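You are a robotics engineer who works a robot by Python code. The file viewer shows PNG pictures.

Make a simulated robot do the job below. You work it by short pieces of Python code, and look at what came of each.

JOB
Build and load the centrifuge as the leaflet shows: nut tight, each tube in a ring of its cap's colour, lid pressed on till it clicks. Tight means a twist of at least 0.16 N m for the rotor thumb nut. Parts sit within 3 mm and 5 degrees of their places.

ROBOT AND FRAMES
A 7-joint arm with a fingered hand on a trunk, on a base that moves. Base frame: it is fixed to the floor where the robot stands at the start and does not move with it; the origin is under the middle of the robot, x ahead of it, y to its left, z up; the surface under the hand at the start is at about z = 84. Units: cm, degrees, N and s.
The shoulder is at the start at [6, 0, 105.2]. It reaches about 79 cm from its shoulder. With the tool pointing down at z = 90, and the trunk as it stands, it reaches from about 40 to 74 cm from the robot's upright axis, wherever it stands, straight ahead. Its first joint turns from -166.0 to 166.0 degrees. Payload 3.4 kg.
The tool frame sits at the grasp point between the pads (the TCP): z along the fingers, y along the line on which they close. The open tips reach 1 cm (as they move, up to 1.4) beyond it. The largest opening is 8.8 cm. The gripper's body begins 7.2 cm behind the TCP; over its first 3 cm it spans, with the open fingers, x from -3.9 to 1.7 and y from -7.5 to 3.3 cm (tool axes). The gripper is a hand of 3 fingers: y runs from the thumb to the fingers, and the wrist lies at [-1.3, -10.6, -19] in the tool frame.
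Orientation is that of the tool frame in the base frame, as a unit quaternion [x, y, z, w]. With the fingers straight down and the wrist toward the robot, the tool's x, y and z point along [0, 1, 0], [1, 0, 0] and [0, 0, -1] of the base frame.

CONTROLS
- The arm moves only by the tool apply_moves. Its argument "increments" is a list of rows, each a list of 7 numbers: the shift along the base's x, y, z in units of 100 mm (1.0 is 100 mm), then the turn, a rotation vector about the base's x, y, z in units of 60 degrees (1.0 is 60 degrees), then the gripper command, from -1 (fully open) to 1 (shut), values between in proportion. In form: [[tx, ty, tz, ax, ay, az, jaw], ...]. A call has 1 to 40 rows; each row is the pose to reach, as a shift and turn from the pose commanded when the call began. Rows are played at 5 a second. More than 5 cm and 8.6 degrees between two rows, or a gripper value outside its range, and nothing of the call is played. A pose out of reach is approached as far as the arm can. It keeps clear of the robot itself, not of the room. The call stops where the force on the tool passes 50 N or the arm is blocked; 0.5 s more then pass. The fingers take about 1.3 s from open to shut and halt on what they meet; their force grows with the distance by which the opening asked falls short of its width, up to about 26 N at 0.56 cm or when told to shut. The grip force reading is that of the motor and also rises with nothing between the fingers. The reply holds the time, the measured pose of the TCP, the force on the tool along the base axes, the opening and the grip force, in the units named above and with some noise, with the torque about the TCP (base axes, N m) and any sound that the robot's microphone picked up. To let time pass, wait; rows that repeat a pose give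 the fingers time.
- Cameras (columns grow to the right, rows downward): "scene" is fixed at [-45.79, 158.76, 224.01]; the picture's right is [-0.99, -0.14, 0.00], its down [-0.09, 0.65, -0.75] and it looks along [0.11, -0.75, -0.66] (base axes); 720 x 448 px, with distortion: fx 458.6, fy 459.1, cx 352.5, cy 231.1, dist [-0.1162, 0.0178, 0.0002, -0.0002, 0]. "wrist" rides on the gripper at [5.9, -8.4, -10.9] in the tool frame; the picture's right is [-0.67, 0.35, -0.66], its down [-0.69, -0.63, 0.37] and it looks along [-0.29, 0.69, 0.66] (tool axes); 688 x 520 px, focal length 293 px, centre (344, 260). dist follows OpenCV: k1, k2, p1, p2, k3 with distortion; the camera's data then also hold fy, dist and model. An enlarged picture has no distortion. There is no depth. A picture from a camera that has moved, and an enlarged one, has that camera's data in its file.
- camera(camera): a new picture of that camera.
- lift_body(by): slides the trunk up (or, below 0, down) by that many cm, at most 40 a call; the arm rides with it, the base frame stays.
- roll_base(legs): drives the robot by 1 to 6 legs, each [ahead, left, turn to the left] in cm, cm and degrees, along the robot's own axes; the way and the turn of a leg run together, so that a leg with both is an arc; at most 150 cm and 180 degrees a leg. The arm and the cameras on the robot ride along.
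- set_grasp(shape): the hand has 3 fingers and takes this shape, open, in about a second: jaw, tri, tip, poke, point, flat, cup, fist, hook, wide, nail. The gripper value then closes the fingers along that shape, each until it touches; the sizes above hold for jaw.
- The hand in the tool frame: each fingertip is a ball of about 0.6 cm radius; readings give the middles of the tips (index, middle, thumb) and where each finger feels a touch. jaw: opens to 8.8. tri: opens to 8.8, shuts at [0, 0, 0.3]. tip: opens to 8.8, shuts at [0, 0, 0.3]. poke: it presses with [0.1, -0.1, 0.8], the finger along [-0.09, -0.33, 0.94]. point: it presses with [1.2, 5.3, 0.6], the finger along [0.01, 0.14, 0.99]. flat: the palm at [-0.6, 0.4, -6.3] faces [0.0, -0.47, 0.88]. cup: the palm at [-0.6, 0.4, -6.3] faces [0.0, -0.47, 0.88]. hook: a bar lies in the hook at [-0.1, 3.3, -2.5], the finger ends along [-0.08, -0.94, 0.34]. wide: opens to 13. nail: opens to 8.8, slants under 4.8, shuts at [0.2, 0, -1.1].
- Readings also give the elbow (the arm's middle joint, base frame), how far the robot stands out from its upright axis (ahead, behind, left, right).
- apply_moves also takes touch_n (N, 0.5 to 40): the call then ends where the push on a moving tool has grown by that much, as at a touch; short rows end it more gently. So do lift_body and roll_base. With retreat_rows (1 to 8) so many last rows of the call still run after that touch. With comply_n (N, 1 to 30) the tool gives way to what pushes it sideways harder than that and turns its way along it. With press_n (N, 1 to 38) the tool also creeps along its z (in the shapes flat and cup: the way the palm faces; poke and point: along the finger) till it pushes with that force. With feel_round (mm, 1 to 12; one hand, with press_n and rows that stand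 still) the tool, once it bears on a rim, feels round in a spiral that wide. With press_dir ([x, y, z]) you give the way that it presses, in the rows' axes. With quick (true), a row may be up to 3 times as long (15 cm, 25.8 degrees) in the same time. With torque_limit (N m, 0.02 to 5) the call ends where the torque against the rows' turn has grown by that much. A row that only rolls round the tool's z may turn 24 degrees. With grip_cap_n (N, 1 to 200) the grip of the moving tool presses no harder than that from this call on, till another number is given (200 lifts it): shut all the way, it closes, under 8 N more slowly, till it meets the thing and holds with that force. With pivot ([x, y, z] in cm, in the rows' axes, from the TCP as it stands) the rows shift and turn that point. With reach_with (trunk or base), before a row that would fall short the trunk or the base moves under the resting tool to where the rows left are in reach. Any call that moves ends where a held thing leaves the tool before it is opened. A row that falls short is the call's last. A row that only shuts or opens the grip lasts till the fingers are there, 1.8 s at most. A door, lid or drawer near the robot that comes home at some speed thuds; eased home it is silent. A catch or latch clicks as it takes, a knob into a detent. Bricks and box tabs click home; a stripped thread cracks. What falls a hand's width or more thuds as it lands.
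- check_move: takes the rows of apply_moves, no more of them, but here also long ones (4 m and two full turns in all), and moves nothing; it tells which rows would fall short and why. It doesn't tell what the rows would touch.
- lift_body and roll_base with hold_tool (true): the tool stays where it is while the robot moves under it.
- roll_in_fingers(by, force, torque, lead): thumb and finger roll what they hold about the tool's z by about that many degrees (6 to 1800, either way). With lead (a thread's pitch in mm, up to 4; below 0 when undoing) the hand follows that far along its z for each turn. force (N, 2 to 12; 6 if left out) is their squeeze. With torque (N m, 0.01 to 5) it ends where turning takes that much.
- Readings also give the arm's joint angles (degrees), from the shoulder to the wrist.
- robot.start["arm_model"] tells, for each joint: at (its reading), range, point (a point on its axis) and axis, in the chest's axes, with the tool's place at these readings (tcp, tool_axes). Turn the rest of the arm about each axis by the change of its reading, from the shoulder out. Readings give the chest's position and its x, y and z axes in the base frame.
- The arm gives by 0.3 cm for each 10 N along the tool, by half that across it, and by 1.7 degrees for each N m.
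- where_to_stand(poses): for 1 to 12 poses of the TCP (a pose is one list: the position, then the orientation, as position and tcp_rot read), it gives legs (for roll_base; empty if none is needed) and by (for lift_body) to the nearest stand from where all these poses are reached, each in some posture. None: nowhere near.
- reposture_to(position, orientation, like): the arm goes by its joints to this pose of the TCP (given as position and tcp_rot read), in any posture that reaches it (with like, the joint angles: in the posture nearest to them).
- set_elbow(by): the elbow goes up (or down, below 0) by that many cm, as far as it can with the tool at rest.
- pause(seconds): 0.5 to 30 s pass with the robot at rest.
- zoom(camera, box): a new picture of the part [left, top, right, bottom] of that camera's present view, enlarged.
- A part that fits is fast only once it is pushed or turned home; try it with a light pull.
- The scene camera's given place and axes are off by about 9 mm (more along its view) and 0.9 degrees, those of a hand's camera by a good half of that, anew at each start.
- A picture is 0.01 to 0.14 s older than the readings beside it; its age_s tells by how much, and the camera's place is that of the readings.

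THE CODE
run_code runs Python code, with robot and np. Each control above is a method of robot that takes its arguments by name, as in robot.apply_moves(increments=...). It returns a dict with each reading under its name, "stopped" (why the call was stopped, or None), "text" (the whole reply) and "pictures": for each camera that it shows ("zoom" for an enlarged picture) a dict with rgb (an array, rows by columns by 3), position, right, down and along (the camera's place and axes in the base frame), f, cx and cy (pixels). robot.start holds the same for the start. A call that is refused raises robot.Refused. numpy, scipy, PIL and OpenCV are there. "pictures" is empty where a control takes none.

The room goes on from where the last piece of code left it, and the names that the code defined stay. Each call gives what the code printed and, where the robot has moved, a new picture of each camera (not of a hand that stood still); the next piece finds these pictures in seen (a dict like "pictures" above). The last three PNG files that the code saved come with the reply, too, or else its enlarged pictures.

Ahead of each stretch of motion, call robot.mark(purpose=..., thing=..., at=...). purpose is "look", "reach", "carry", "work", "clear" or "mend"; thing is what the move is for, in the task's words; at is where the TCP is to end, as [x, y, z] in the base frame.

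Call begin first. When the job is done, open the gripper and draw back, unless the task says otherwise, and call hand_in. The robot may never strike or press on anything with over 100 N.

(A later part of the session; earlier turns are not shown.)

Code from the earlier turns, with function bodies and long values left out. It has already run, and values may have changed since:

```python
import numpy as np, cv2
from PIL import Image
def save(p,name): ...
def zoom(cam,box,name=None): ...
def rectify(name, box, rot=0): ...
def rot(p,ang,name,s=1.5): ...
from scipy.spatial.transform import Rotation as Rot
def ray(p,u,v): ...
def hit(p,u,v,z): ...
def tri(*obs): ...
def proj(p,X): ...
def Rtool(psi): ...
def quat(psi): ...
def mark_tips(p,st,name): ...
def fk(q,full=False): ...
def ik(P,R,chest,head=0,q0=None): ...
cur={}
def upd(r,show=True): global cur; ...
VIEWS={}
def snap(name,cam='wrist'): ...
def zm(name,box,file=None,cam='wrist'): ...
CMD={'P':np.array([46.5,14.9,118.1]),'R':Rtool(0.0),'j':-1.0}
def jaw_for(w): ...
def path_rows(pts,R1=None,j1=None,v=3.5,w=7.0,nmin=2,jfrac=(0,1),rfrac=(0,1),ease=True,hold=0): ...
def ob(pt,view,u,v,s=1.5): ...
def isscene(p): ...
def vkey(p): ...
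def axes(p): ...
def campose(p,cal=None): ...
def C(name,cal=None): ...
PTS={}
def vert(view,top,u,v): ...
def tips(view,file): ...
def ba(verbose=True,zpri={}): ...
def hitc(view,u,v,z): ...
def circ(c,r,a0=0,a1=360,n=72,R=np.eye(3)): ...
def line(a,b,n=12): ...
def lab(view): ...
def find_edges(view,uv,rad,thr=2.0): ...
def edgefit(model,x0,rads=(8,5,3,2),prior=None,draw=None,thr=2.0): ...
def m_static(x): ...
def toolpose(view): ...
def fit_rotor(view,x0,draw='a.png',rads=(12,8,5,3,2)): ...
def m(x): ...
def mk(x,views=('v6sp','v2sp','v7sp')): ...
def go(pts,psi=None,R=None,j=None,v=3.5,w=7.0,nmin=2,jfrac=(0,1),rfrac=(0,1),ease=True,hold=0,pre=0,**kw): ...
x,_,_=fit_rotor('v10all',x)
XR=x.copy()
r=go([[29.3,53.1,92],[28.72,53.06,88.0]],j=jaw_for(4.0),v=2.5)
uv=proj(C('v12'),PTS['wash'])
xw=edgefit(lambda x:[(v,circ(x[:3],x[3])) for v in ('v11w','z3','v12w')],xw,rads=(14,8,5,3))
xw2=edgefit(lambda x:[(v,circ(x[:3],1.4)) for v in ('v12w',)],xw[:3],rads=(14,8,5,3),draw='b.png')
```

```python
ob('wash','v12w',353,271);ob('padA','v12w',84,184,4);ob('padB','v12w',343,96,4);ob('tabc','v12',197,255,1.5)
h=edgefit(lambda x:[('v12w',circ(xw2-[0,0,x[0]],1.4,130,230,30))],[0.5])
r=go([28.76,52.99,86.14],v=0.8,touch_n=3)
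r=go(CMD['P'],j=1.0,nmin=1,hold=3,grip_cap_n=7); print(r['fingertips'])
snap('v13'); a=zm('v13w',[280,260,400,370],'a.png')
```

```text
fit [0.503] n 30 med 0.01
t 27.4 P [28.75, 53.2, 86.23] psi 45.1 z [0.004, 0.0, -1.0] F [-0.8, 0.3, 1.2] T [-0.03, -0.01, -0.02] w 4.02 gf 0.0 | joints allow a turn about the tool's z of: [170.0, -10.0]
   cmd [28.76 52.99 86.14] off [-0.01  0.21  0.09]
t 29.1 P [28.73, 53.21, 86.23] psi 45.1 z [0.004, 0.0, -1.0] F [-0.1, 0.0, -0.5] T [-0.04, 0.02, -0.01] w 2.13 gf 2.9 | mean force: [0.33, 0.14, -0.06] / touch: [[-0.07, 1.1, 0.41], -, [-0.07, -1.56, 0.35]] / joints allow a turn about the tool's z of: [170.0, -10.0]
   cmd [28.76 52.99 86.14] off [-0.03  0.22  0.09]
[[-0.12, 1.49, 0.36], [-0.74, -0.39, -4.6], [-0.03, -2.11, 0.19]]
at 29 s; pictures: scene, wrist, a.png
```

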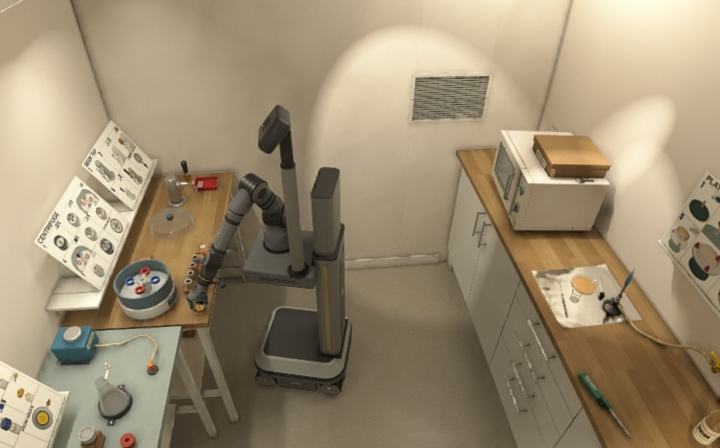

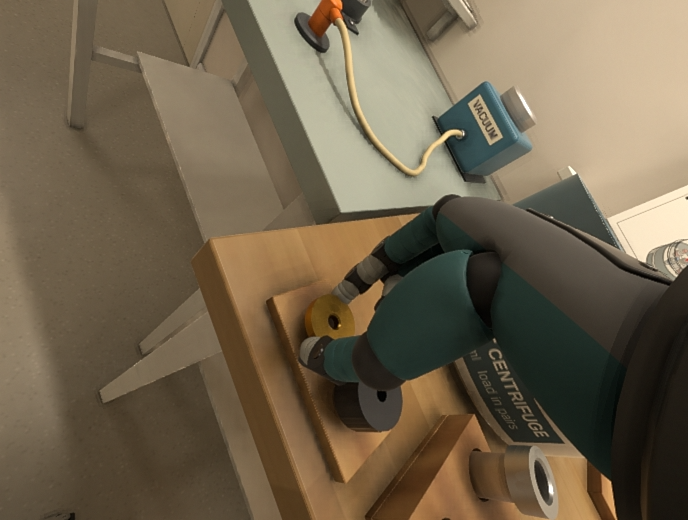

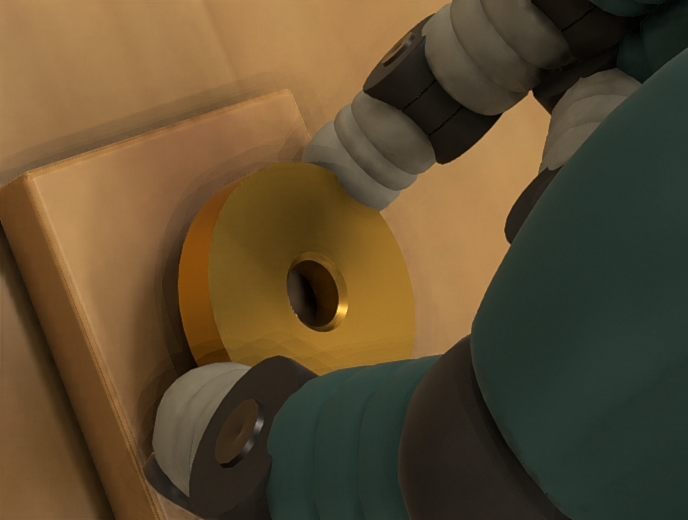

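```python
robot.mark(purpose='carry',thing='yellow washer',at=[52,50.3,96.8])
r=go([[28.8,53.0,89.5],[32,52.7,97.5],[42,51.4,101.8],[51.85,50.3,99.6]],v=3.0); print(r['fingertips'],r['joint angles'])
snap('v14'); a=zm('v14w',[265,265,385,375],'a.png')
def fit_disc(view,x0,r,r2=None,a0=0,a1=360,draw='b.png',h=None,rads=(14,8,5,3),hr=(130,230)):
    def m(x):
        R=Rot.from_euler('xy',x[3:5],degrees=True).as_matrix()
        out=[(view,circ(x[:3],r,a0,a1,R=R))]
        if r2: out.append((view,circ(x[:3],r2,R=R,n=36)))
        if h: out.append((view,circ(x[:3]-h*R[:,2],r,hr[0],hr[1],R=R,n=30)))
        return out
    x=edgefit(m,np.r_[x0[:3],0,0] if len(x0)==3 else x0,rads=rads,draw=draw)
    P,Rt=toolpose(view); R=Rot.from_euler('xy',x[3:5],degrees=True).as_matrix()
    print('  in tool',Rt.T@(x[:3]-P),'up',R[:,2].round(3).tolist())
    return x
print(edgefit(lambda x:[('v12w',circ(xw2,x[0]))],[0.4]))
x13=fit_disc('v13w',xw2,1.4,0.4,h=0.5,draw=None)
x14=fit_disc('v14w',x13[:3]-VIEWS['v13w']['P']+cur['position'],1.4,0.4,h=0.5)
```

```text
t 33.0 P [51.87, 50.34, 99.67] psi 45.1 z [0.003, 0.001, -1.0] F [0.2, 0.5, -0.6] T [0.03, 0.02, 0.02] w 2.16 gf 2.8 | touch: [[-0.17, 1.07, 0.41], -, [-0.11, -1.59, 0.31]] / joints allow a turn about the tool's z of: [80.0, -50.0]
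   cmd [51.85 50.3  99.6 ] off [0.02 0.04 0.07]
[[-0.12, 1.49, 0.36], [-0.61, -0.3, -4.53], [0.11, -2.05, 0.17]] [-27.1, 34.6, 12.0, 73.6, -1.0, 35.6, -9.7]
fit [0.418] n 72 med 0.01
[0.42]
fit [28.554, 52.921, 86.284, 0.13, 1.102] n 105 med 0.27
  in tool [-0.08 -0.33 -0.05] up [0.019, -0.002, 1.0]
fit [51.727, 50.046, 99.715, 0.81, 2.41] n 106 med 0.36
  in tool [-0.11 -0.31 -0.05] up [0.042, -0.014, 0.999]
at 33 s; pictures: scene, wrist, a.png, b.png
```

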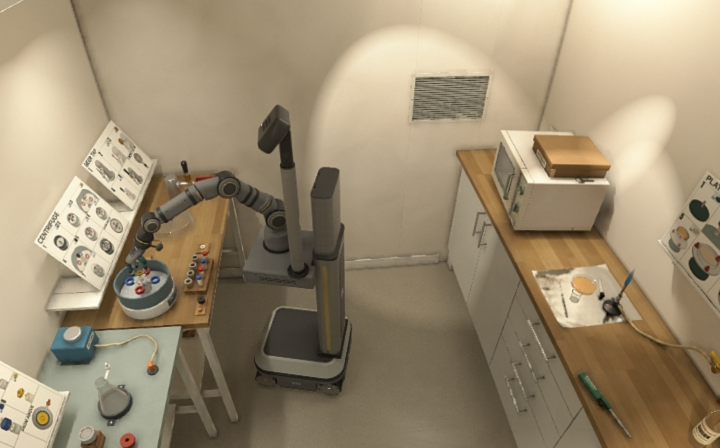

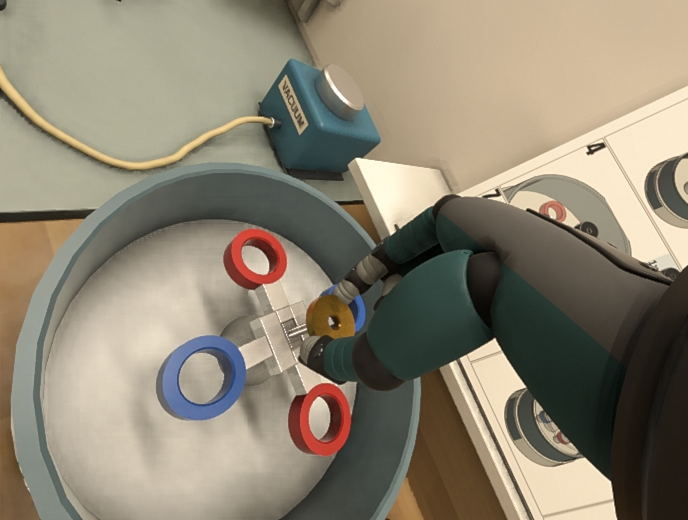

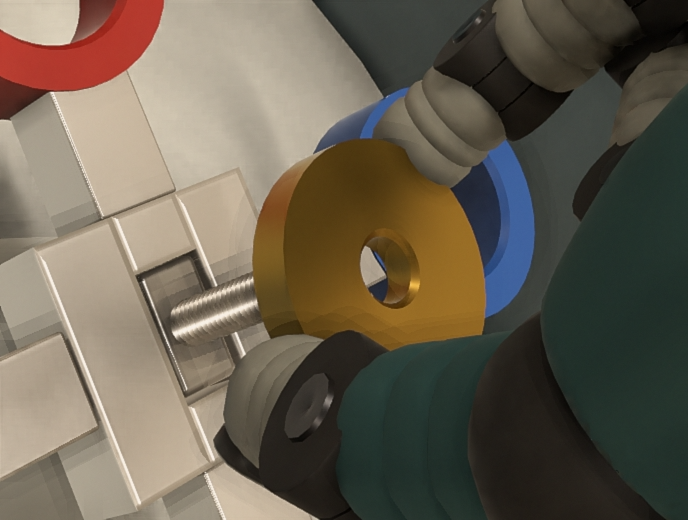

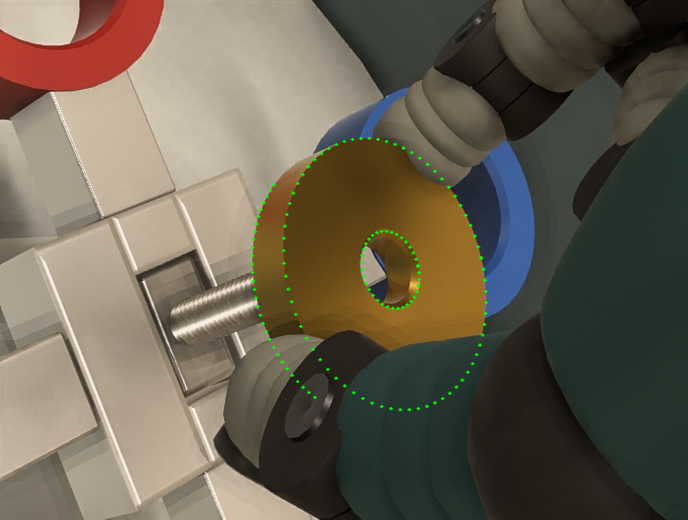

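```python
a=zm('v14all',[140,215,400,470])
def fit_rotor_static(view,x0,ks=(0,1,2),draw='a.png',z=None,rads=(10,6,4,2)):
    def m(x):
        R=Rot.from_euler('z',x[3],degrees=True).as_matrix(); out=[]
        for k in ks:
            a=np.radians(90*k); out.append((view,circ(x[:3]+R@[5.01*np.cos(a),5.01*np.sin(a),0],1.805)))
        return out
    return edgefit(m,x0[:4],rads=rads,draw=draw,prior=None if z is None else (lambda y:(y[2]-z)*300))
xr=fit_rotor_static('v14all',XR)
xr10=fit_rotor_static('v10all',XR,draw=None)
print('pin in v10',hitc('v10sp',410,276,xr10[2]+2.03),'pin base v10',hitc('v10sp',319,316,xr10[2]),'pin base v14',hitc('v14w',192,325,xr[2]))
im=VIEWS['v14w']['rgb'].copy()
for z in (0,0.7,1.4):
    for u in proj(C('v14w'),circ(xr[:3]+[0,0,z],0.3,n=30)): cv2.circle(im,(int(u[0]),int(u[1])),1,(0,255,0),-1)
Image.fromarray(im).save('b.png')
```

```text
fit [51.887, 50.279, 95.765, 104.509] n 216 med 0.21
fit [52.016, 50.272, 95.768, 104.53] n 215 med 0.23
pin in v10 [52.01 50.3  97.8 ] pin base v10 [52.03 50.25 95.77] pin base v14 [51.89 50.28 95.77]
at 33 s; pictures: a.png, b.png
```

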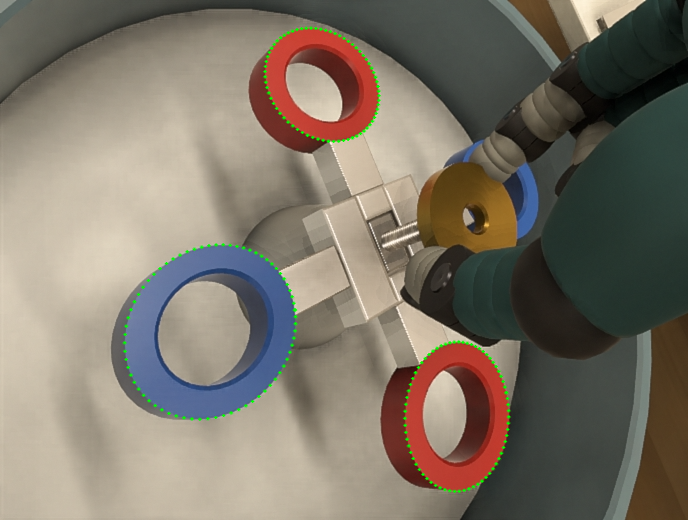

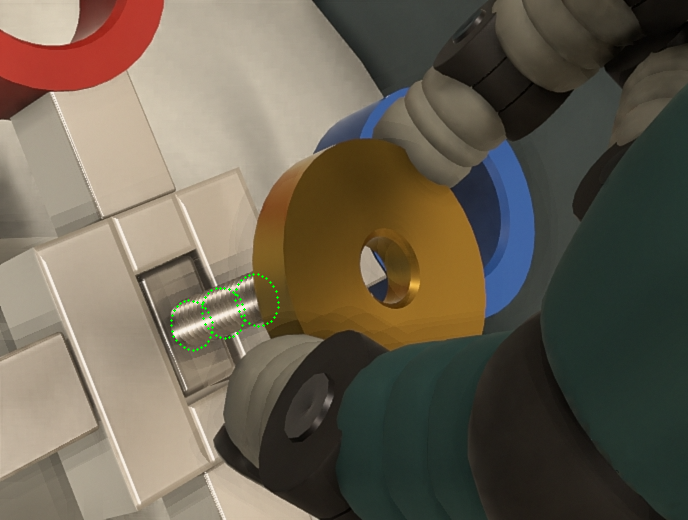

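```python
r=go(CMD['P']+[0.18,0.23,-1.15],v=0.6)
snap('v15'); a=zm('v15w',[275,265,395,375]); a=zm('v15all',[150,205,410,465])
x15=fit_disc('v15w',np.r_[x14[:3]-VIEWS['v14w']['P']+cur['position'],x14[3:]],1.4,0.418,h=0.5)
xr=fit_rotor_static('v15all',xr,draw=None); print(xr[:3]-x15[:3])
```

```text
t 33.8 P [52.22, 50.7, 98.44] psi 45.1 z [0.003, 0.001, -1.0] F [0.9, -0.1, -0.5] T [0.01, 0.01, 0.01] w 2.16 gf 3.1 | touch: [[-0.11, 1.07, 0.36], -, [-0.09, -1.59, 0.3]] / joints allow a turn about the tool's z of: [80.0, -50.0]
   cmd [52.03 50.53 98.45] off [ 0.19  0.17 -0.01]
fit [52.137, 50.427, 98.416, 0.695, 2.208] n 104 med 0.2
  in tool [-0.13 -0.25  0.02] up [0.039, -0.012, 0.999]
fit [52.054, 50.354, 95.615, 104.45] n 206 med 0.2
[-0.08 -0.07 -2.8 ]
at 34 s; pictures: scene, wrist, b.png
```

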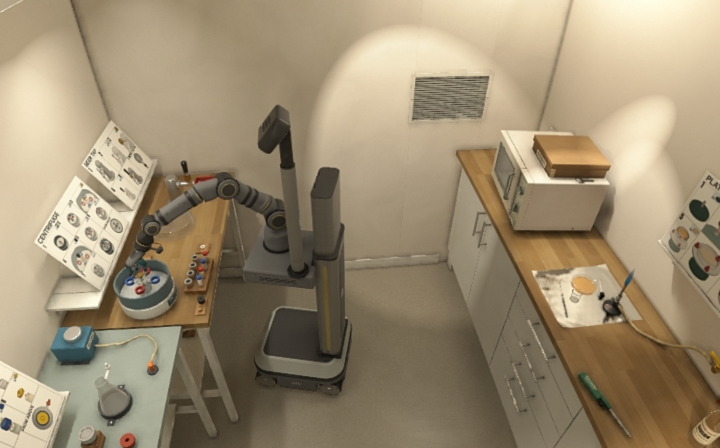

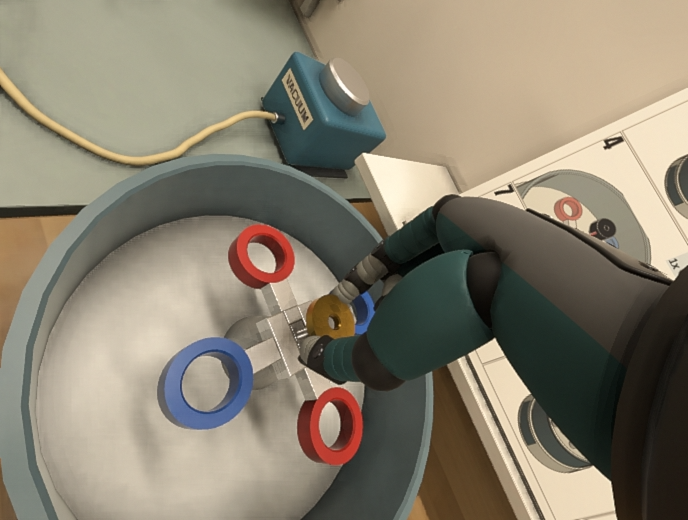

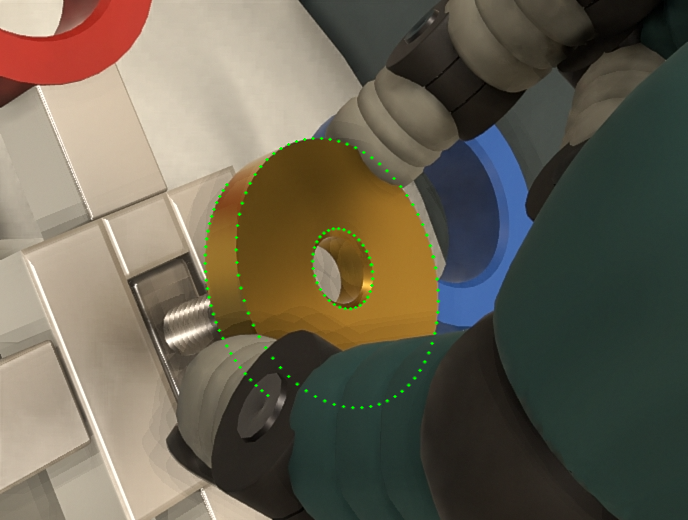

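```python
p=CMD['P']+[-0.05,-0.06,0]
r=go([[p[0],p[1],p[2]-0.2],[p[0],p[1],p[2]-1.8]],v=0.3,touch_n=2); print(r['fingertips'])
snap('v16'); a=zm('v16w',[275,265,395,375]); a=zm('v16all',[160,195,430,475])
x16=fit_disc('v16w',np.r_[x15[:3]-VIEWS['v15w']['P']+cur['position'],x15[3:]],1.4,None,h=0.5)
xr=fit_rotor_static('v16all',xr,draw=None); print(xr[:3]-x16[:3])
```

```text
t 35.9 P [52.21, 50.5, 96.74] psi 45.1 z [0.004, 0.0, -1.0] F [0.4, -0.8, -0.3] T [-0.03, 0.01, 0.01] w 2.16 gf 3.2 | touch: [[-0.1, 1.06, 0.38], -, [-0.05, -1.6, 0.26]] / joints allow a turn about the tool's z of: [80.0, -50.0]
   cmd [51.98 50.47 96.65] off [0.23 0.03 0.09]
[[-0.12, 1.49, 0.36], [-0.61, -0.3, -4.53], [0.11, -2.05, 0.17]]
fit [52.11, 50.22, 96.736, 0.646, 2.379] n 71 med 0.2
  in tool [-0.13 -0.27  0.  ] up [0.042, -0.011, 0.999]
fit [52.084, 50.23, 95.684, 104.557] n 211 med 0.24
[-0.03  0.01 -1.05]
at 36 s; pictures: scene, wrist, b.png
```

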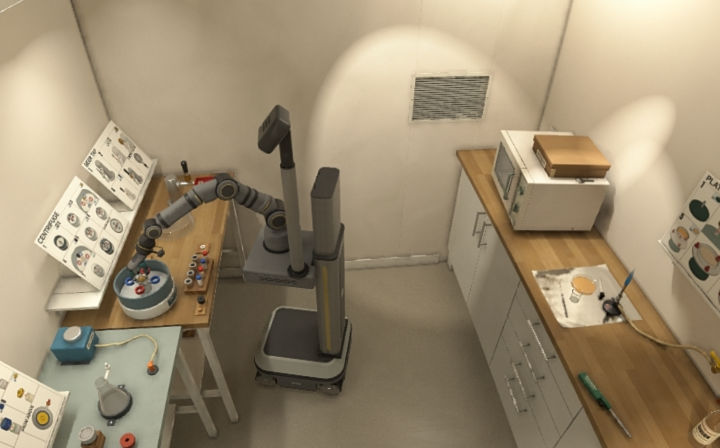

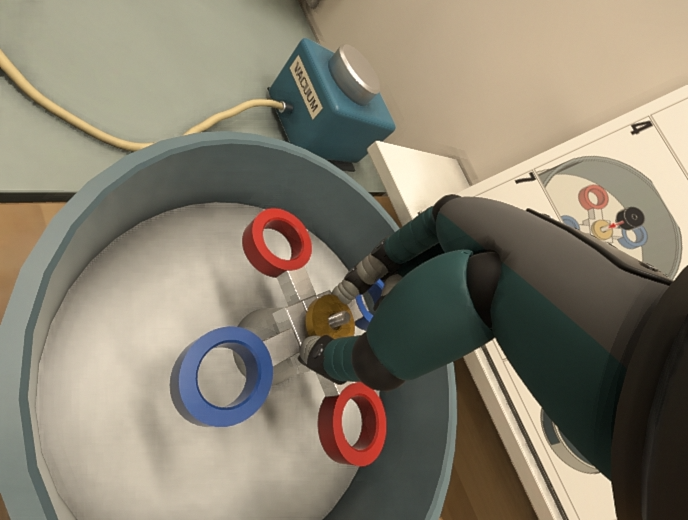

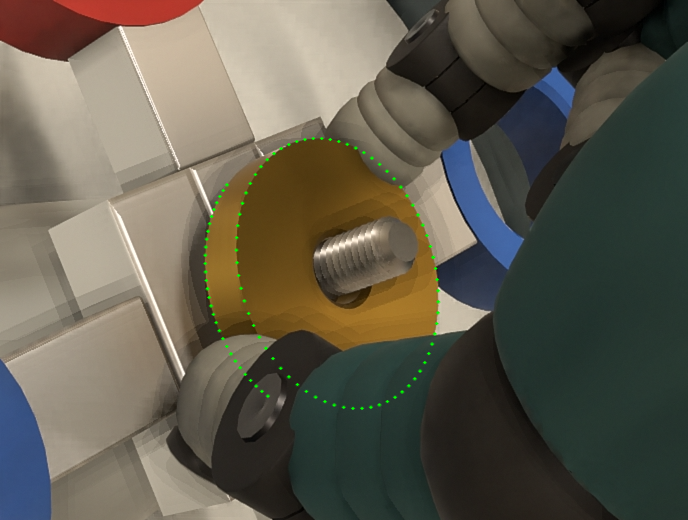

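```python
r=go(CMD['P']+[0,0,-0.3],v=0.15,touch_n=1.5)
robot.mark(purpose='clear',thing='yellow washer',at=[52,50.4,100.5])
r=go([51.98,50.47,100.5],j=jaw_for(4.0),pre=(jaw_for(3.8),2),v=2.0)
snap('v17'); a=zm('v17w',[235,270,355,380],'a.png'); a=zm('v17all',[130,215,390,470])
xr=fit_rotor_static('v17all',xr,draw=None)
x17=fit_disc('v17w',xr[:3]+[0,0,0.55],1.4,None,h=0.5); print(x17[:3]-xr[:3])
```

```text
t 37.1 P [52.22, 50.52, 96.69] psi 45.1 z [0.003, 0.003, -1.0] F [-0.3, -0.4, -1.2] T [0.05, 0.01, 0.01] w 2.34 gf 3.6 | touch: [[-0.05, 1.13, 0.28], -, [0.02, -1.75, 0.24]] / joints allow a turn about the tool's z of: [80.0, -50.0] / stopped in row 3: the force on the tool changed by as much as was asked; the commanded pose now lies on the row's line, as far along as the tool got
   cmd [51.98 50.47 96.6 ] off [0.24 0.05 0.09]
t 39.2 P [52.0, 50.41, 100.51] psi 45.1 z [0.004, 0.0, -1.0] F [0.4, -0.5, -1.5] T [0.03, 0.06, 0.0] w 3.91 gf 0.0 | joints allow a turn about the tool's z of: [80.0, -50.0]
   cmd [ 51.98  50.47 100.5 ] off [ 0.02 -0.06  0.01]
fit [51.95, 50.195, 95.696, 104.562] n 209 med 0.24
fit [51.964, 50.187, 96.171, 0.23, -0.136] n 96 med 0.06
  in tool [-0.12 -0.2   4.34] up [-0.002, -0.004, 1.0]
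[ 0.01 -0.01  0.47]
at 39 s; pictures: scene, wrist, a.png, b.png
```

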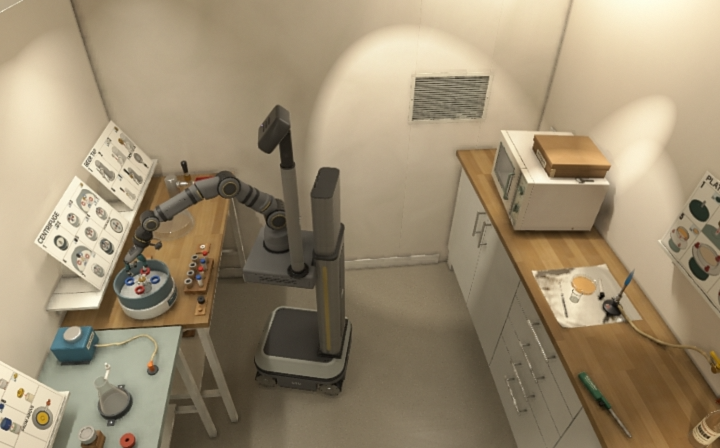

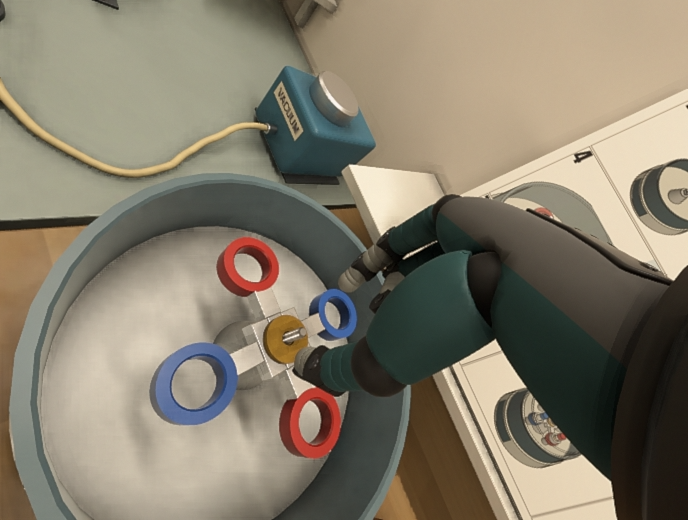

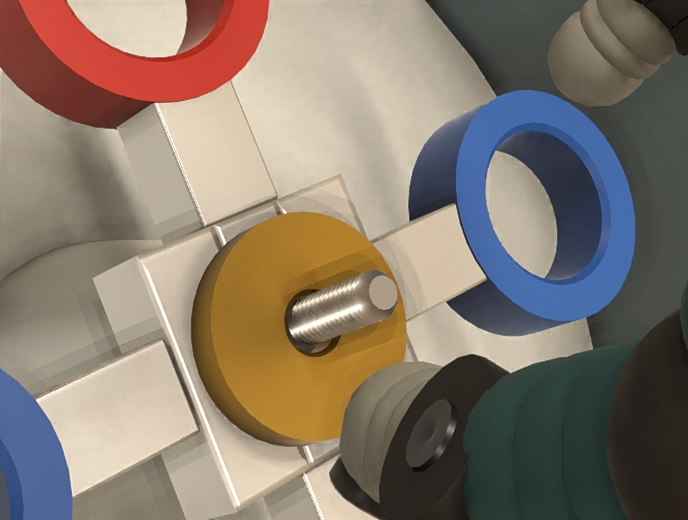

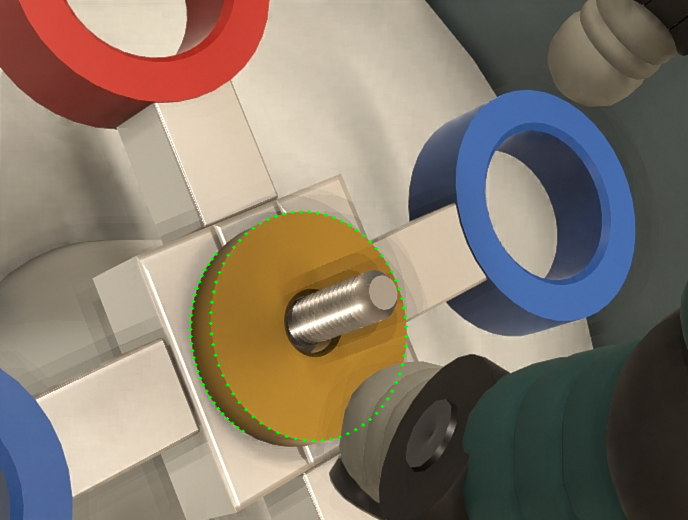

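```python
ob('pin','v17w',383,293,2)
ob('b4','v11r',595,385,2);ob('b4','z2',252,369,2);ob('b4','v12',507,479,1);ob('b4','v13',545,481,1)
ob('rackA','v11r',178,492,3);ob('rackA','z3',428,118,3);ob('rackB','v11r',515,207,3);ob('rackB','z3',178,126,3)
ob('nut','v12',354,398,0.7);ob('nut','v13',381,396,0.7)
ba(('b4','rack','nut','wash','pin'))
zr=PTS['rackA'][2]
for n,top,base in [('t1',(406,113),(429,196)),('t2',(388,183),(413,265)),('t3',(368,254),(394,338)),('t4',(348,328),(374,412))]:
    B=hitc('z2',*base,zr); print(n,B,vert('z2',B,*top))
for n,top in [('b1',(314,154)),('b2',(293,222)),('b3',(272,294)),('b4',(252,369))]: print(n,hitc('z2',*top,PTS['b4'][2]))
```

```text
mount t [-0.19  0.11  0.03] +- [0.08 0.07 0.11] r deg [-0.52  0.22 -0.29] +- [0.11 0.12 0.12] scene [-0.51 -0.47  0.54] [-0.31 -0.05 -0.25] cost 33.0 77
  b4 [36.78 43.06 89.94] +- [0.13 0.1  0.15]
  nut [29.5  49.22 87.26] +- [0.1  0.07 0.15]
  pin [51.92 50.28 97.86] +- [0.07 0.07 0.12]
  rackA [29.8  43.91 86.31] +- [0.18 0.16 0.38]
  rackB [38.53 45.72 86.46] +- [0.21 0.14 0.28]
  wash [28.7  53.07 86.21] +- [0.1  0.07 0.16]
  tips [array([1.47, 2.43]), array([1.49, 9.61])]
t1 [35.22 27.95 86.31] [35.17 27.92 91.82]
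t2 [34.22 32.53 86.31] [34.23 32.53 91.77]
t3 [33.29 37.2  86.31] [33.28 37.2  91.88]
t4 [32.41 41.78 86.31] [32.38 41.75 91.85]
b1 [39.59 29.4  89.94]
b2 [38.74 33.91 89.94]
b3 [37.82 38.5  89.94]
b4 [36.81 43.1  89.94]
at 39 s; pictures: none, as the robot has not moved
```

```python
robot.mark(purpose='reach',thing='rotor thumb nut',at=[29.5,49.2,86.9])
r=go([[42,50.3,101.3],[32,49.5,97.5],[29.52,49.22,89.2]],j=jaw_for(4.2),v=3.5); print(r['joint angles'],r['fingertips'])
snap('v18'); uv=proj(C('v18'),PTS['nut']); a=zm('v18n',[uv[0]-65,uv[1]-55,uv[0]+55,uv[1]+55],'a.png')
xn=edgefit(lambda x:[('v18n',circ(x[:3],x[3]))],np.r_[PTS['nut'],1.45],rads=(14,8,5,3),prior=lambda y:(y[3]-1.45)*1e4,draw='b.png')
```

```text
t 43.0 P [29.61, 49.18, 89.31] psi 45.0 z [0.004, 0.0, -1.0] F [-0.2, 0.0, -0.7] T [0.0, 0.01, 0.01] w 4.08 gf 0.0 | joints allow a turn about the tool's z of: [180.0, 0.0]
   cmd [29.52 49.22 89.2 ] off [ 0.09 -0.04  0.11]
[-64.8, 12.6, -7.8, 127.6, -60.1, 6.9, 70.7] [[0.03, 2.67, 0.38], [-0.7, -0.23, -4.0], [0.0, -2.75, 0.22]]
fit [29.518, 49.128, 87.385, 1.45] n 61 med 0.09
at 43 s; pictures: scene, wrist, a.png, b.png
```

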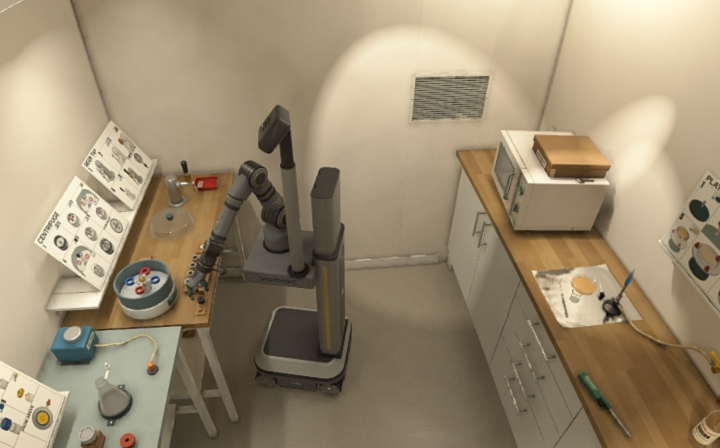

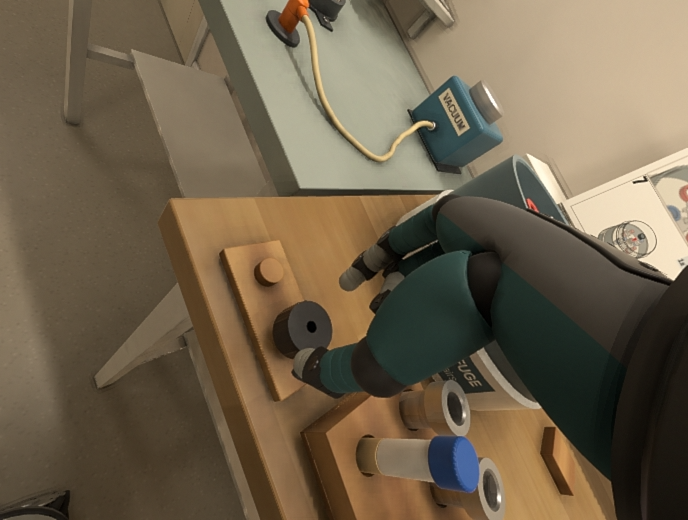

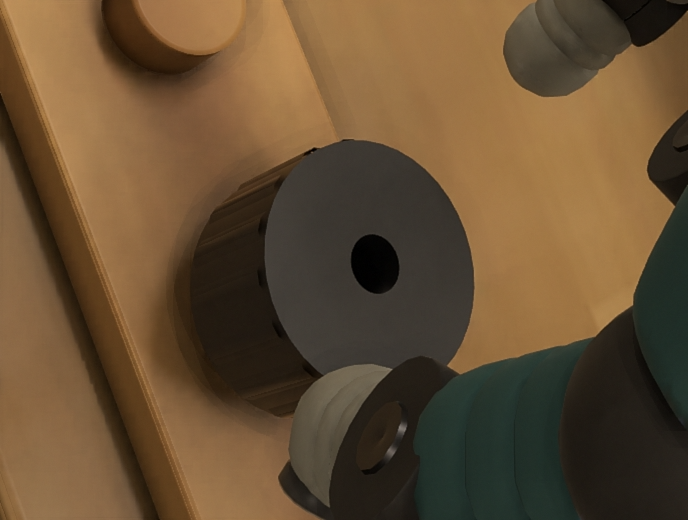

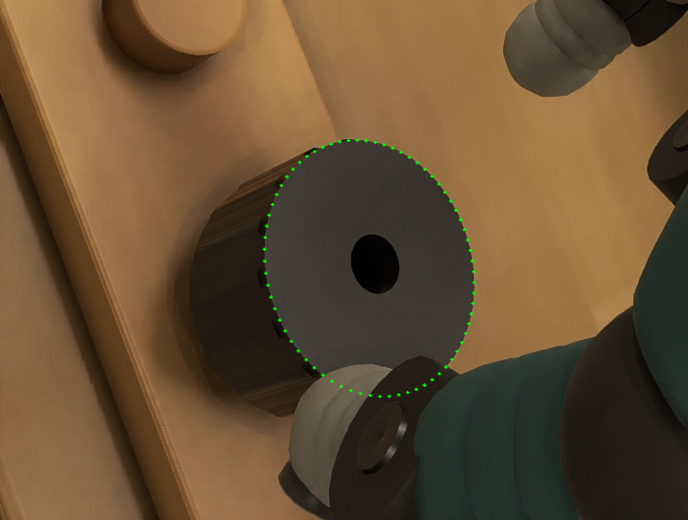

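```python
b=zm('v18r',[340,365,530,520],'b.png')
print(edgefit(lambda x:[('v18n',circ(xn[:3],x[0]))],[0.3]))
r=go(CMD['P']+[-0.03,0.0,-2.3],v=0.8,touch_n=3)
r=go(CMD['P'],j=1.0,nmin=1,hold=3,grip_cap_n=9); print(r['fingertips'])
snap('v19'); a=zm('v19n',[270,260,390,370],'a.png')
x19=fit_disc('v19n',xn[:3],1.45,0.3,draw='c.png')
```

```text
fit [0.336] n 72 med 0.13
[0.34]
t 44.5 P [29.59, 49.18, 86.96] psi 45.1 z [0.0, 0.0, -1.0] F [0.9, 0.4, 0.4] T [-0.01, 0.02, 0.01] w 4.08 gf 0.0 | joints allow a turn about the tool's z of: [180.0, -260.0]
   cmd [29.49 49.22 86.9 ] off [ 0.1  -0.04  0.06]
t 46.4 P [29.6, 49.18, 86.96] psi 45.1 z [0.0, 0.0, -1.0] F [-1.1, 0.7, 0.6] T [-0.03, 0.03, 0.01] w 2.37 gf 8.6 | mean force: [0.01, 0.09, 0.12] / touch: [[0.07, 1.36, 0.31], -, [-0.13, -1.62, 0.28]] / joints allow a turn about the tool's z of: [180.0, -260.0]
   cmd [29.49 49.22 86.9 ] off [ 0.11 -0.04  0.06]
[[0.1, 1.6, 0.34], [-0.66, -0.28, -4.71], [0.08, -2.02, 0.21]]
fit [29.194, 48.998, 87.577, -0.087, 2.155] n 74 med 0.41
  in tool [ 0.16 -0.42 -0.62] up [0.038, 0.002, 0.999]
at 46 s; pictures: scene, wrist, b.png, a.png, c.png
```

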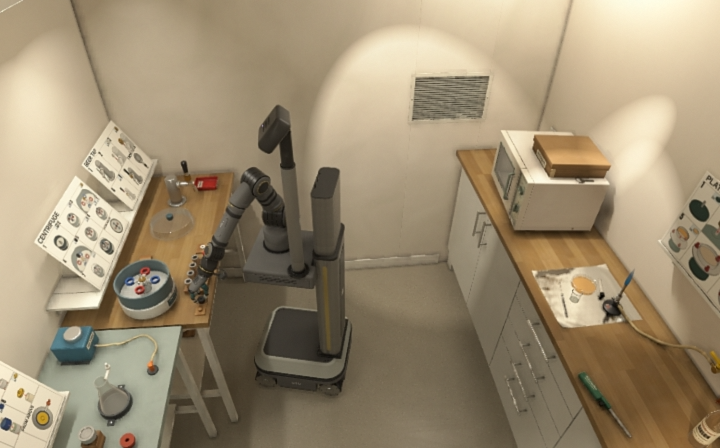

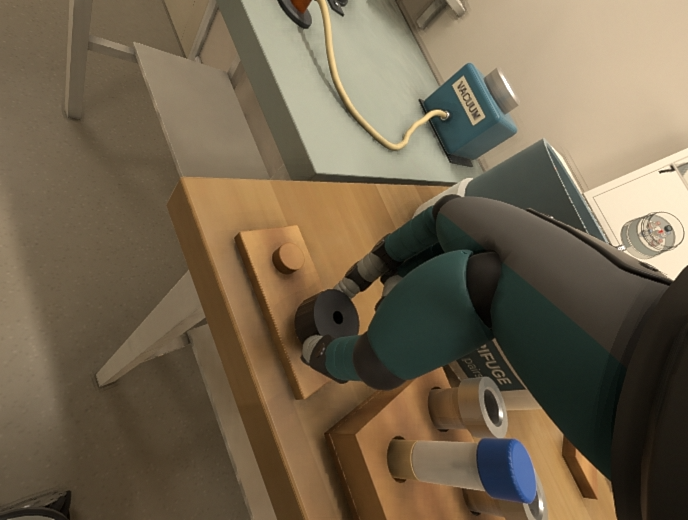

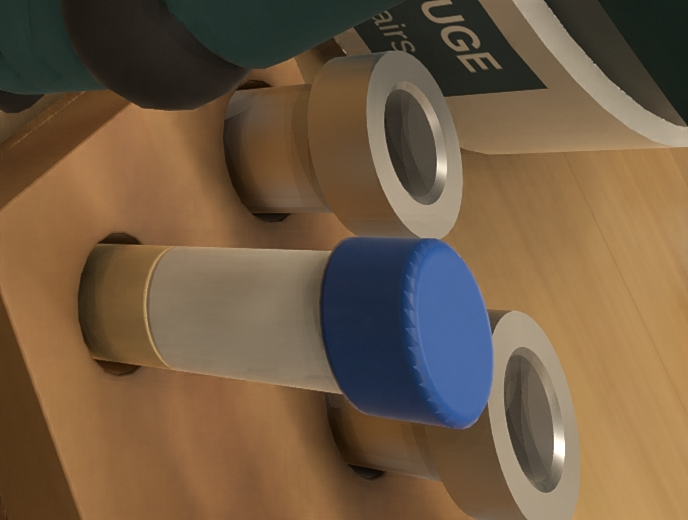

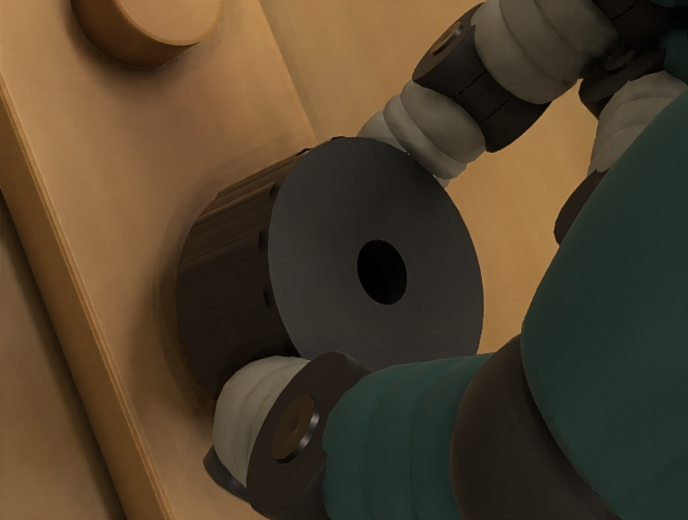

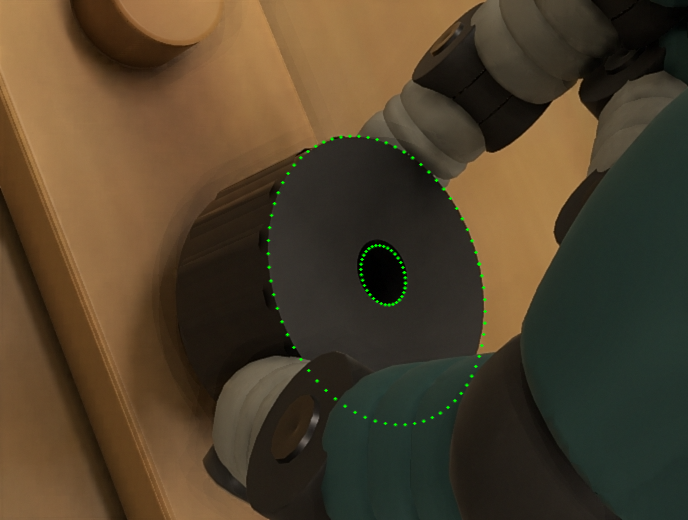

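```python
x19=fit_disc('v19n',x19,1.45,0.336,draw=None)
robot.mark(purpose='carry',thing='rotor thumb nut',at=[52.1,50.4,98.5])
r=go([[29.5,49.25,90.5],[32,49.6,97.8],[42,50,102],[52.08,50.42,99.8]],v=3.0); print(r['fingertips'],r['joint angles'])
snap('v20'); a=zm('v20n',[265,265,385,375],'a.png'); a=zm('v20all',[140,215,400,470])
x20=fit_disc('v20n',np.r_[x19[:3]-VIEWS['v19n']['P']+cur['position'],x19[3:]],1.45,0.336)
xr=fit_rotor_static('v20all',xr,draw=None); print(xr[:3]-x20[:3])
```

```text
fit [29.426, 49.071, 87.32, -0.051, 0.773] n 88 med 0.1
  in tool [ 0.05 -0.2  -0.36] up [0.013, 0.001, 1.0]
t 51.0 P [52.09, 50.42, 99.88] psi 45.1 z [0.0, 0.0, -1.0] F [-0.2, -0.6, -0.9] T [0.02, 0.02, 0.02] w 2.37 gf 8.9 | touch: [[0.09, 1.24, 0.26], -, [0.07, -1.47, 0.21]] / joints allow a turn about the tool's z of: [80.0, -50.0]
   cmd [52.08 50.42 99.8 ] off [0.01 0.   0.08]
[[0.1, 1.6, 0.34], [-0.72, -0.2, -4.94], [0.26, -1.9, 0.22]] [-25.2, 35.4, 15.1, 72.1, -4.2, 36.7, -7.8]
fit [51.867, 50.402, 100.243, 0.183, 1.958] n 86 med 0.16
  in tool [ 0.14 -0.17 -0.36] up [0.034, -0.003, 0.999]
fit [51.804, 50.25, 95.683, 104.631] n 216 med 0.23
[-0.06 -0.15 -4.56]
at 51 s; pictures: scene, wrist, a.png, b.png
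```

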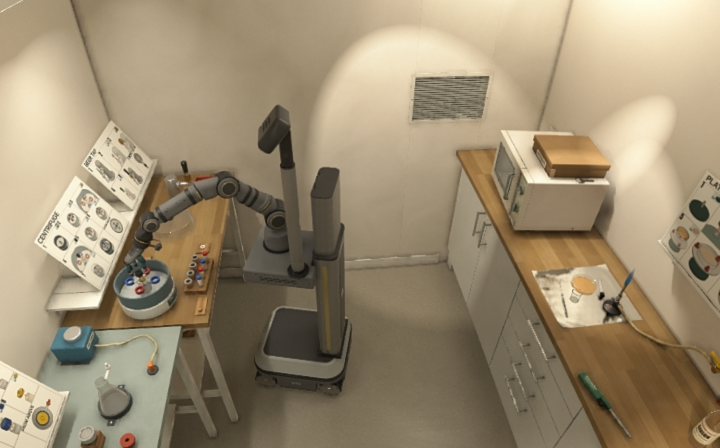

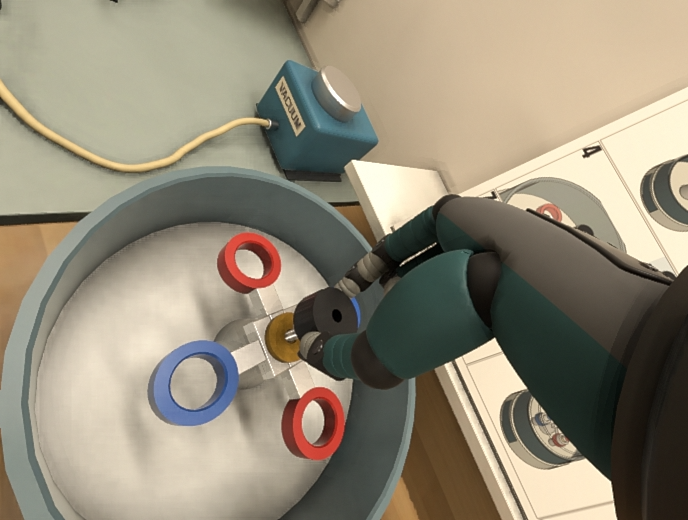

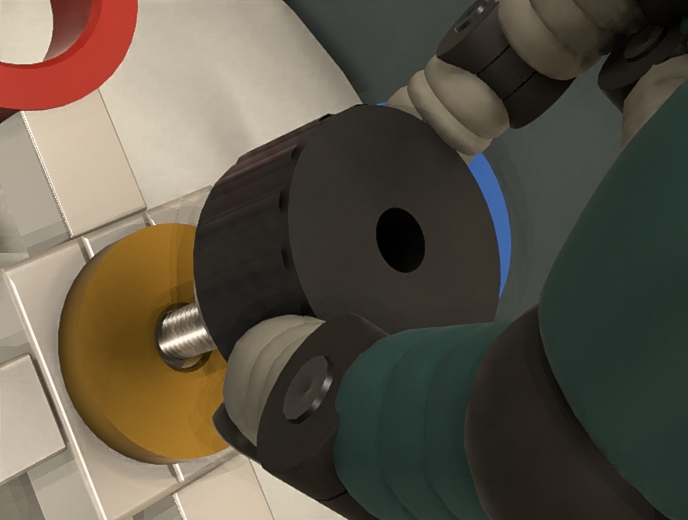

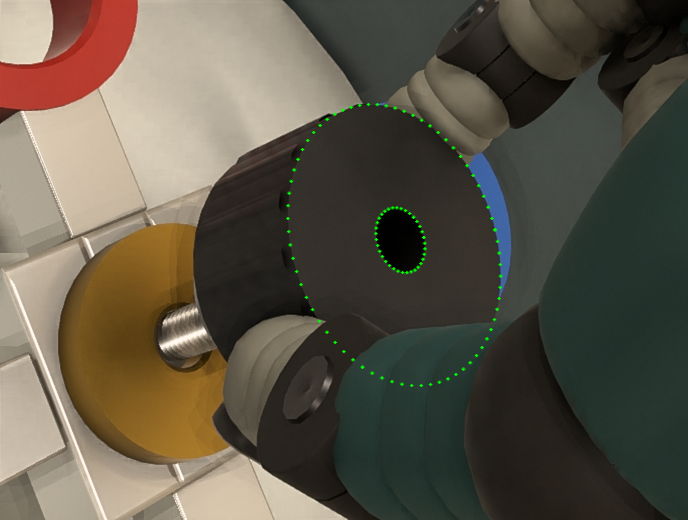

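```python
p=CMD['P']+[-0.01,-0.15,0]
r=go([[p[0],p[1],p[2]-0.5],[p[0],p[1],p[2]-2.4]],v=0.25,touch_n=2); print(r['fingertips'])
def nutlook(n,x0):
    global xr
    snap(n); zm(n+'n',[265,262,385,372]); zm(n+'all',[140,200,420,480])
    x=fit_disc(n+'n',x0,1.45,0.336)
    xr=fit_rotor_static(n+'all',xr,draw=None); print('nut top - rotor',x[:3]-xr[:3]); return x
x21=nutlook('v21',np.r_[x20[:3]-VIEWS['v20n']['P']+cur['position'],x20[3:]])
```

```text
t 53.3 P [51.99, 50.3, 98.83] psi 45.1 z [0.003, 0.001, -1.0] F [0.6, 0.0, 0.3] T [-0.01, 0.0, 0.01] w 2.4 gf 8.6 | touch: [[0.08, 1.29, 0.35], -, [-0.03, -1.45, 0.24]] / joints allow a turn about the tool's z of: [80.0, -50.0] / stopped in row 9: the force on the tool changed by as much as was asked; the commanded pose now lies on the row's line, as far along as the tool got
   cmd [52.07 50.27 98.75] off [-0.08  0.03  0.08]
[[0.1, 1.6, 0.34], [-0.72, -0.2, -4.94], [0.19, -1.94, 0.17]]
fit [51.793, 50.255, 99.202, 0.042, 0.184] n 87 med 0.12
  in tool [ 0.11 -0.17 -0.37] up [0.003, -0.001, 1.0]
fit [51.802, 50.226, 95.819, 104.657] n 214 med 0.2
nut top - rotor [-0.01  0.03  3.38]
at 53 s; pictures: scene, wrist, b.png
```

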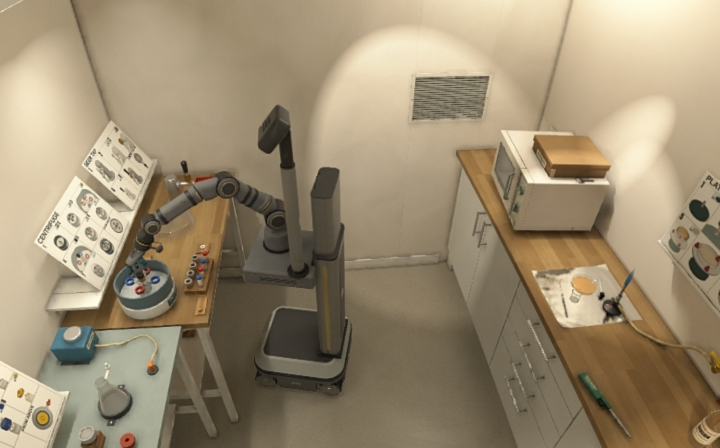

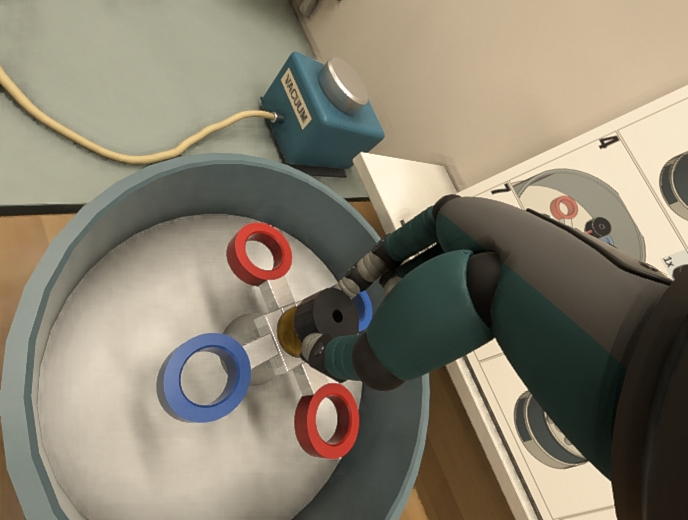

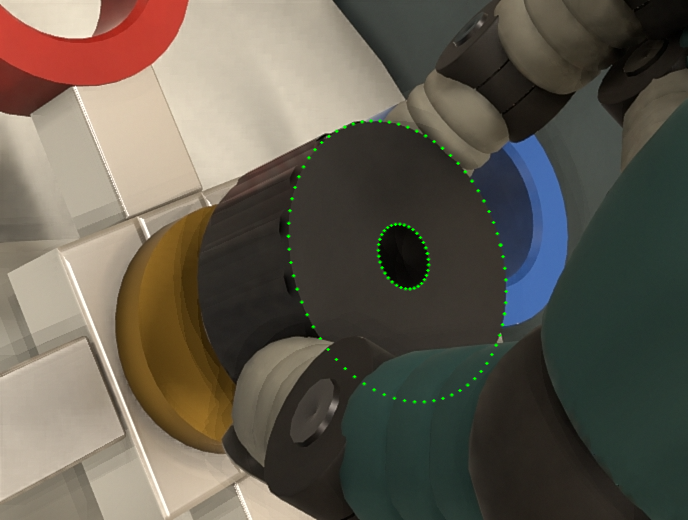

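```python
robot.mark(purpose='work',thing='rotor thumb nut',at=[52.0,50.3,97.55])
r=upd(robot.roll_in_fingers(by=360,lead=1.0,force=6,torque=0.1)); print(r['fingertips'])
x22=nutlook('v22',np.r_[x21[:3]-[0,0,0.1],0,0])
```

```text
t 75.7 P [52.14, 50.29, 98.64] psi 45.1 z [0.0, 0.0, -1.0] F [-0.7, -0.1, 0.3] T [0.01, 0.01, -0.01] w 3.04 gf 0.0 | fingers rolled: 361.0 / strokes: 11
[[0.7, 1.91, 0.43], [-0.71, -0.34, -4.35], [-0.62, -2.18, 0.16]]
fit [51.914, 50.289, 98.958, 0.107, 0.078] n 105 med 0.12
  in tool [ 0.16 -0.16 -0.32] up [0.001, -0.002, 1.0]
fit [51.891, 50.256, 95.736, 104.654] n 205 med 0.19
nut top - rotor [0.02 0.03 3.22]
at 76 s; pictures: scene, wrist, b.png
```

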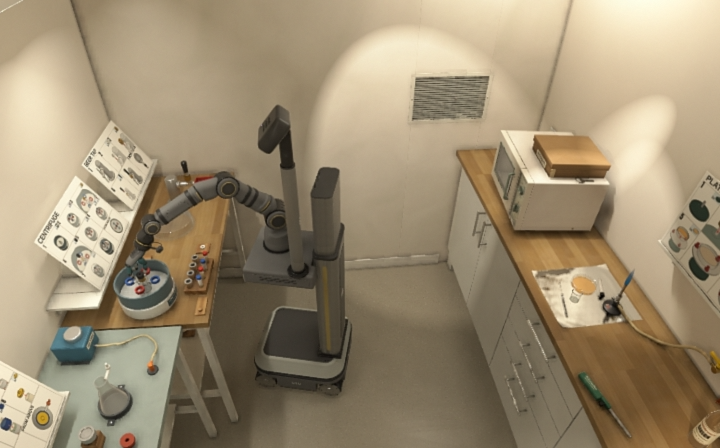

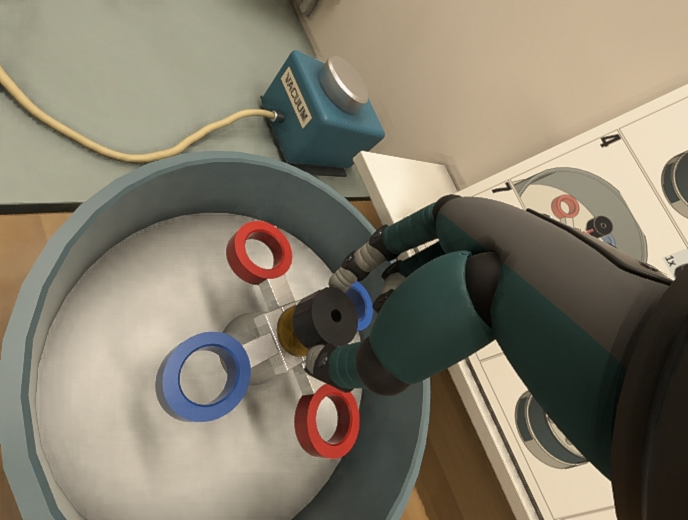

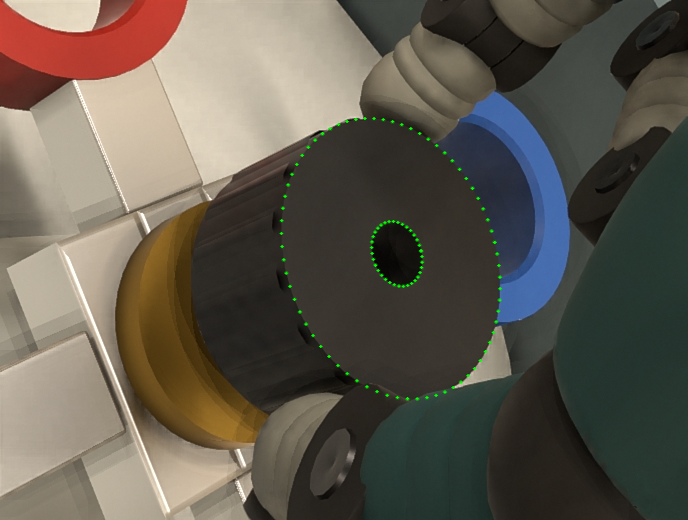

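```python
hn=edgefit(lambda x:[('v22n',circ(x22[:3]-[0,0,x[0]],1.47,150,225,30))],[1.6],rads=(10,6,3))
r=upd(robot.roll_in_fingers(by=1800,lead=1.6,force=6,torque=0.1)); print(r['fingertips'])
x23=nutlook('v23',np.r_[x22[:3]-VIEWS['v22n']['P']+cur['position'],0,0])
```

```text
fit [1.58] n 29 med 0.51
t 135.8 P [52.19, 50.49, 98.22] psi 13.6 z [-0.004, -0.005, -1.0] F [0.7, 0.1, 0.1] T [0.0, 0.0, -0.01] w 3.25 gf 0.1 | mean force: [-0.26, -0.24, -0.18] / fingers rolled: 790.0 / strokes: 23 / stopped: the twist at the wrist rose to the torque asked for
[[0.01, 2.01, 0.31], [-0.7, -0.31, -4.01], [-0.06, -2.34, 0.42]]
fit [51.949, 50.465, 98.716, -0.045, 0.083] n 91 med 0.2
  in tool [ 0.03 -0.24 -0.5 ] up [0.001, 0.001, 1.0]
fit [51.957, 50.42, 95.727, 104.586] n 177 med 0.21
nut top - rotor [-0.01  0.05  2.99]
at 136 s; pictures: scene, wrist, b.png
```

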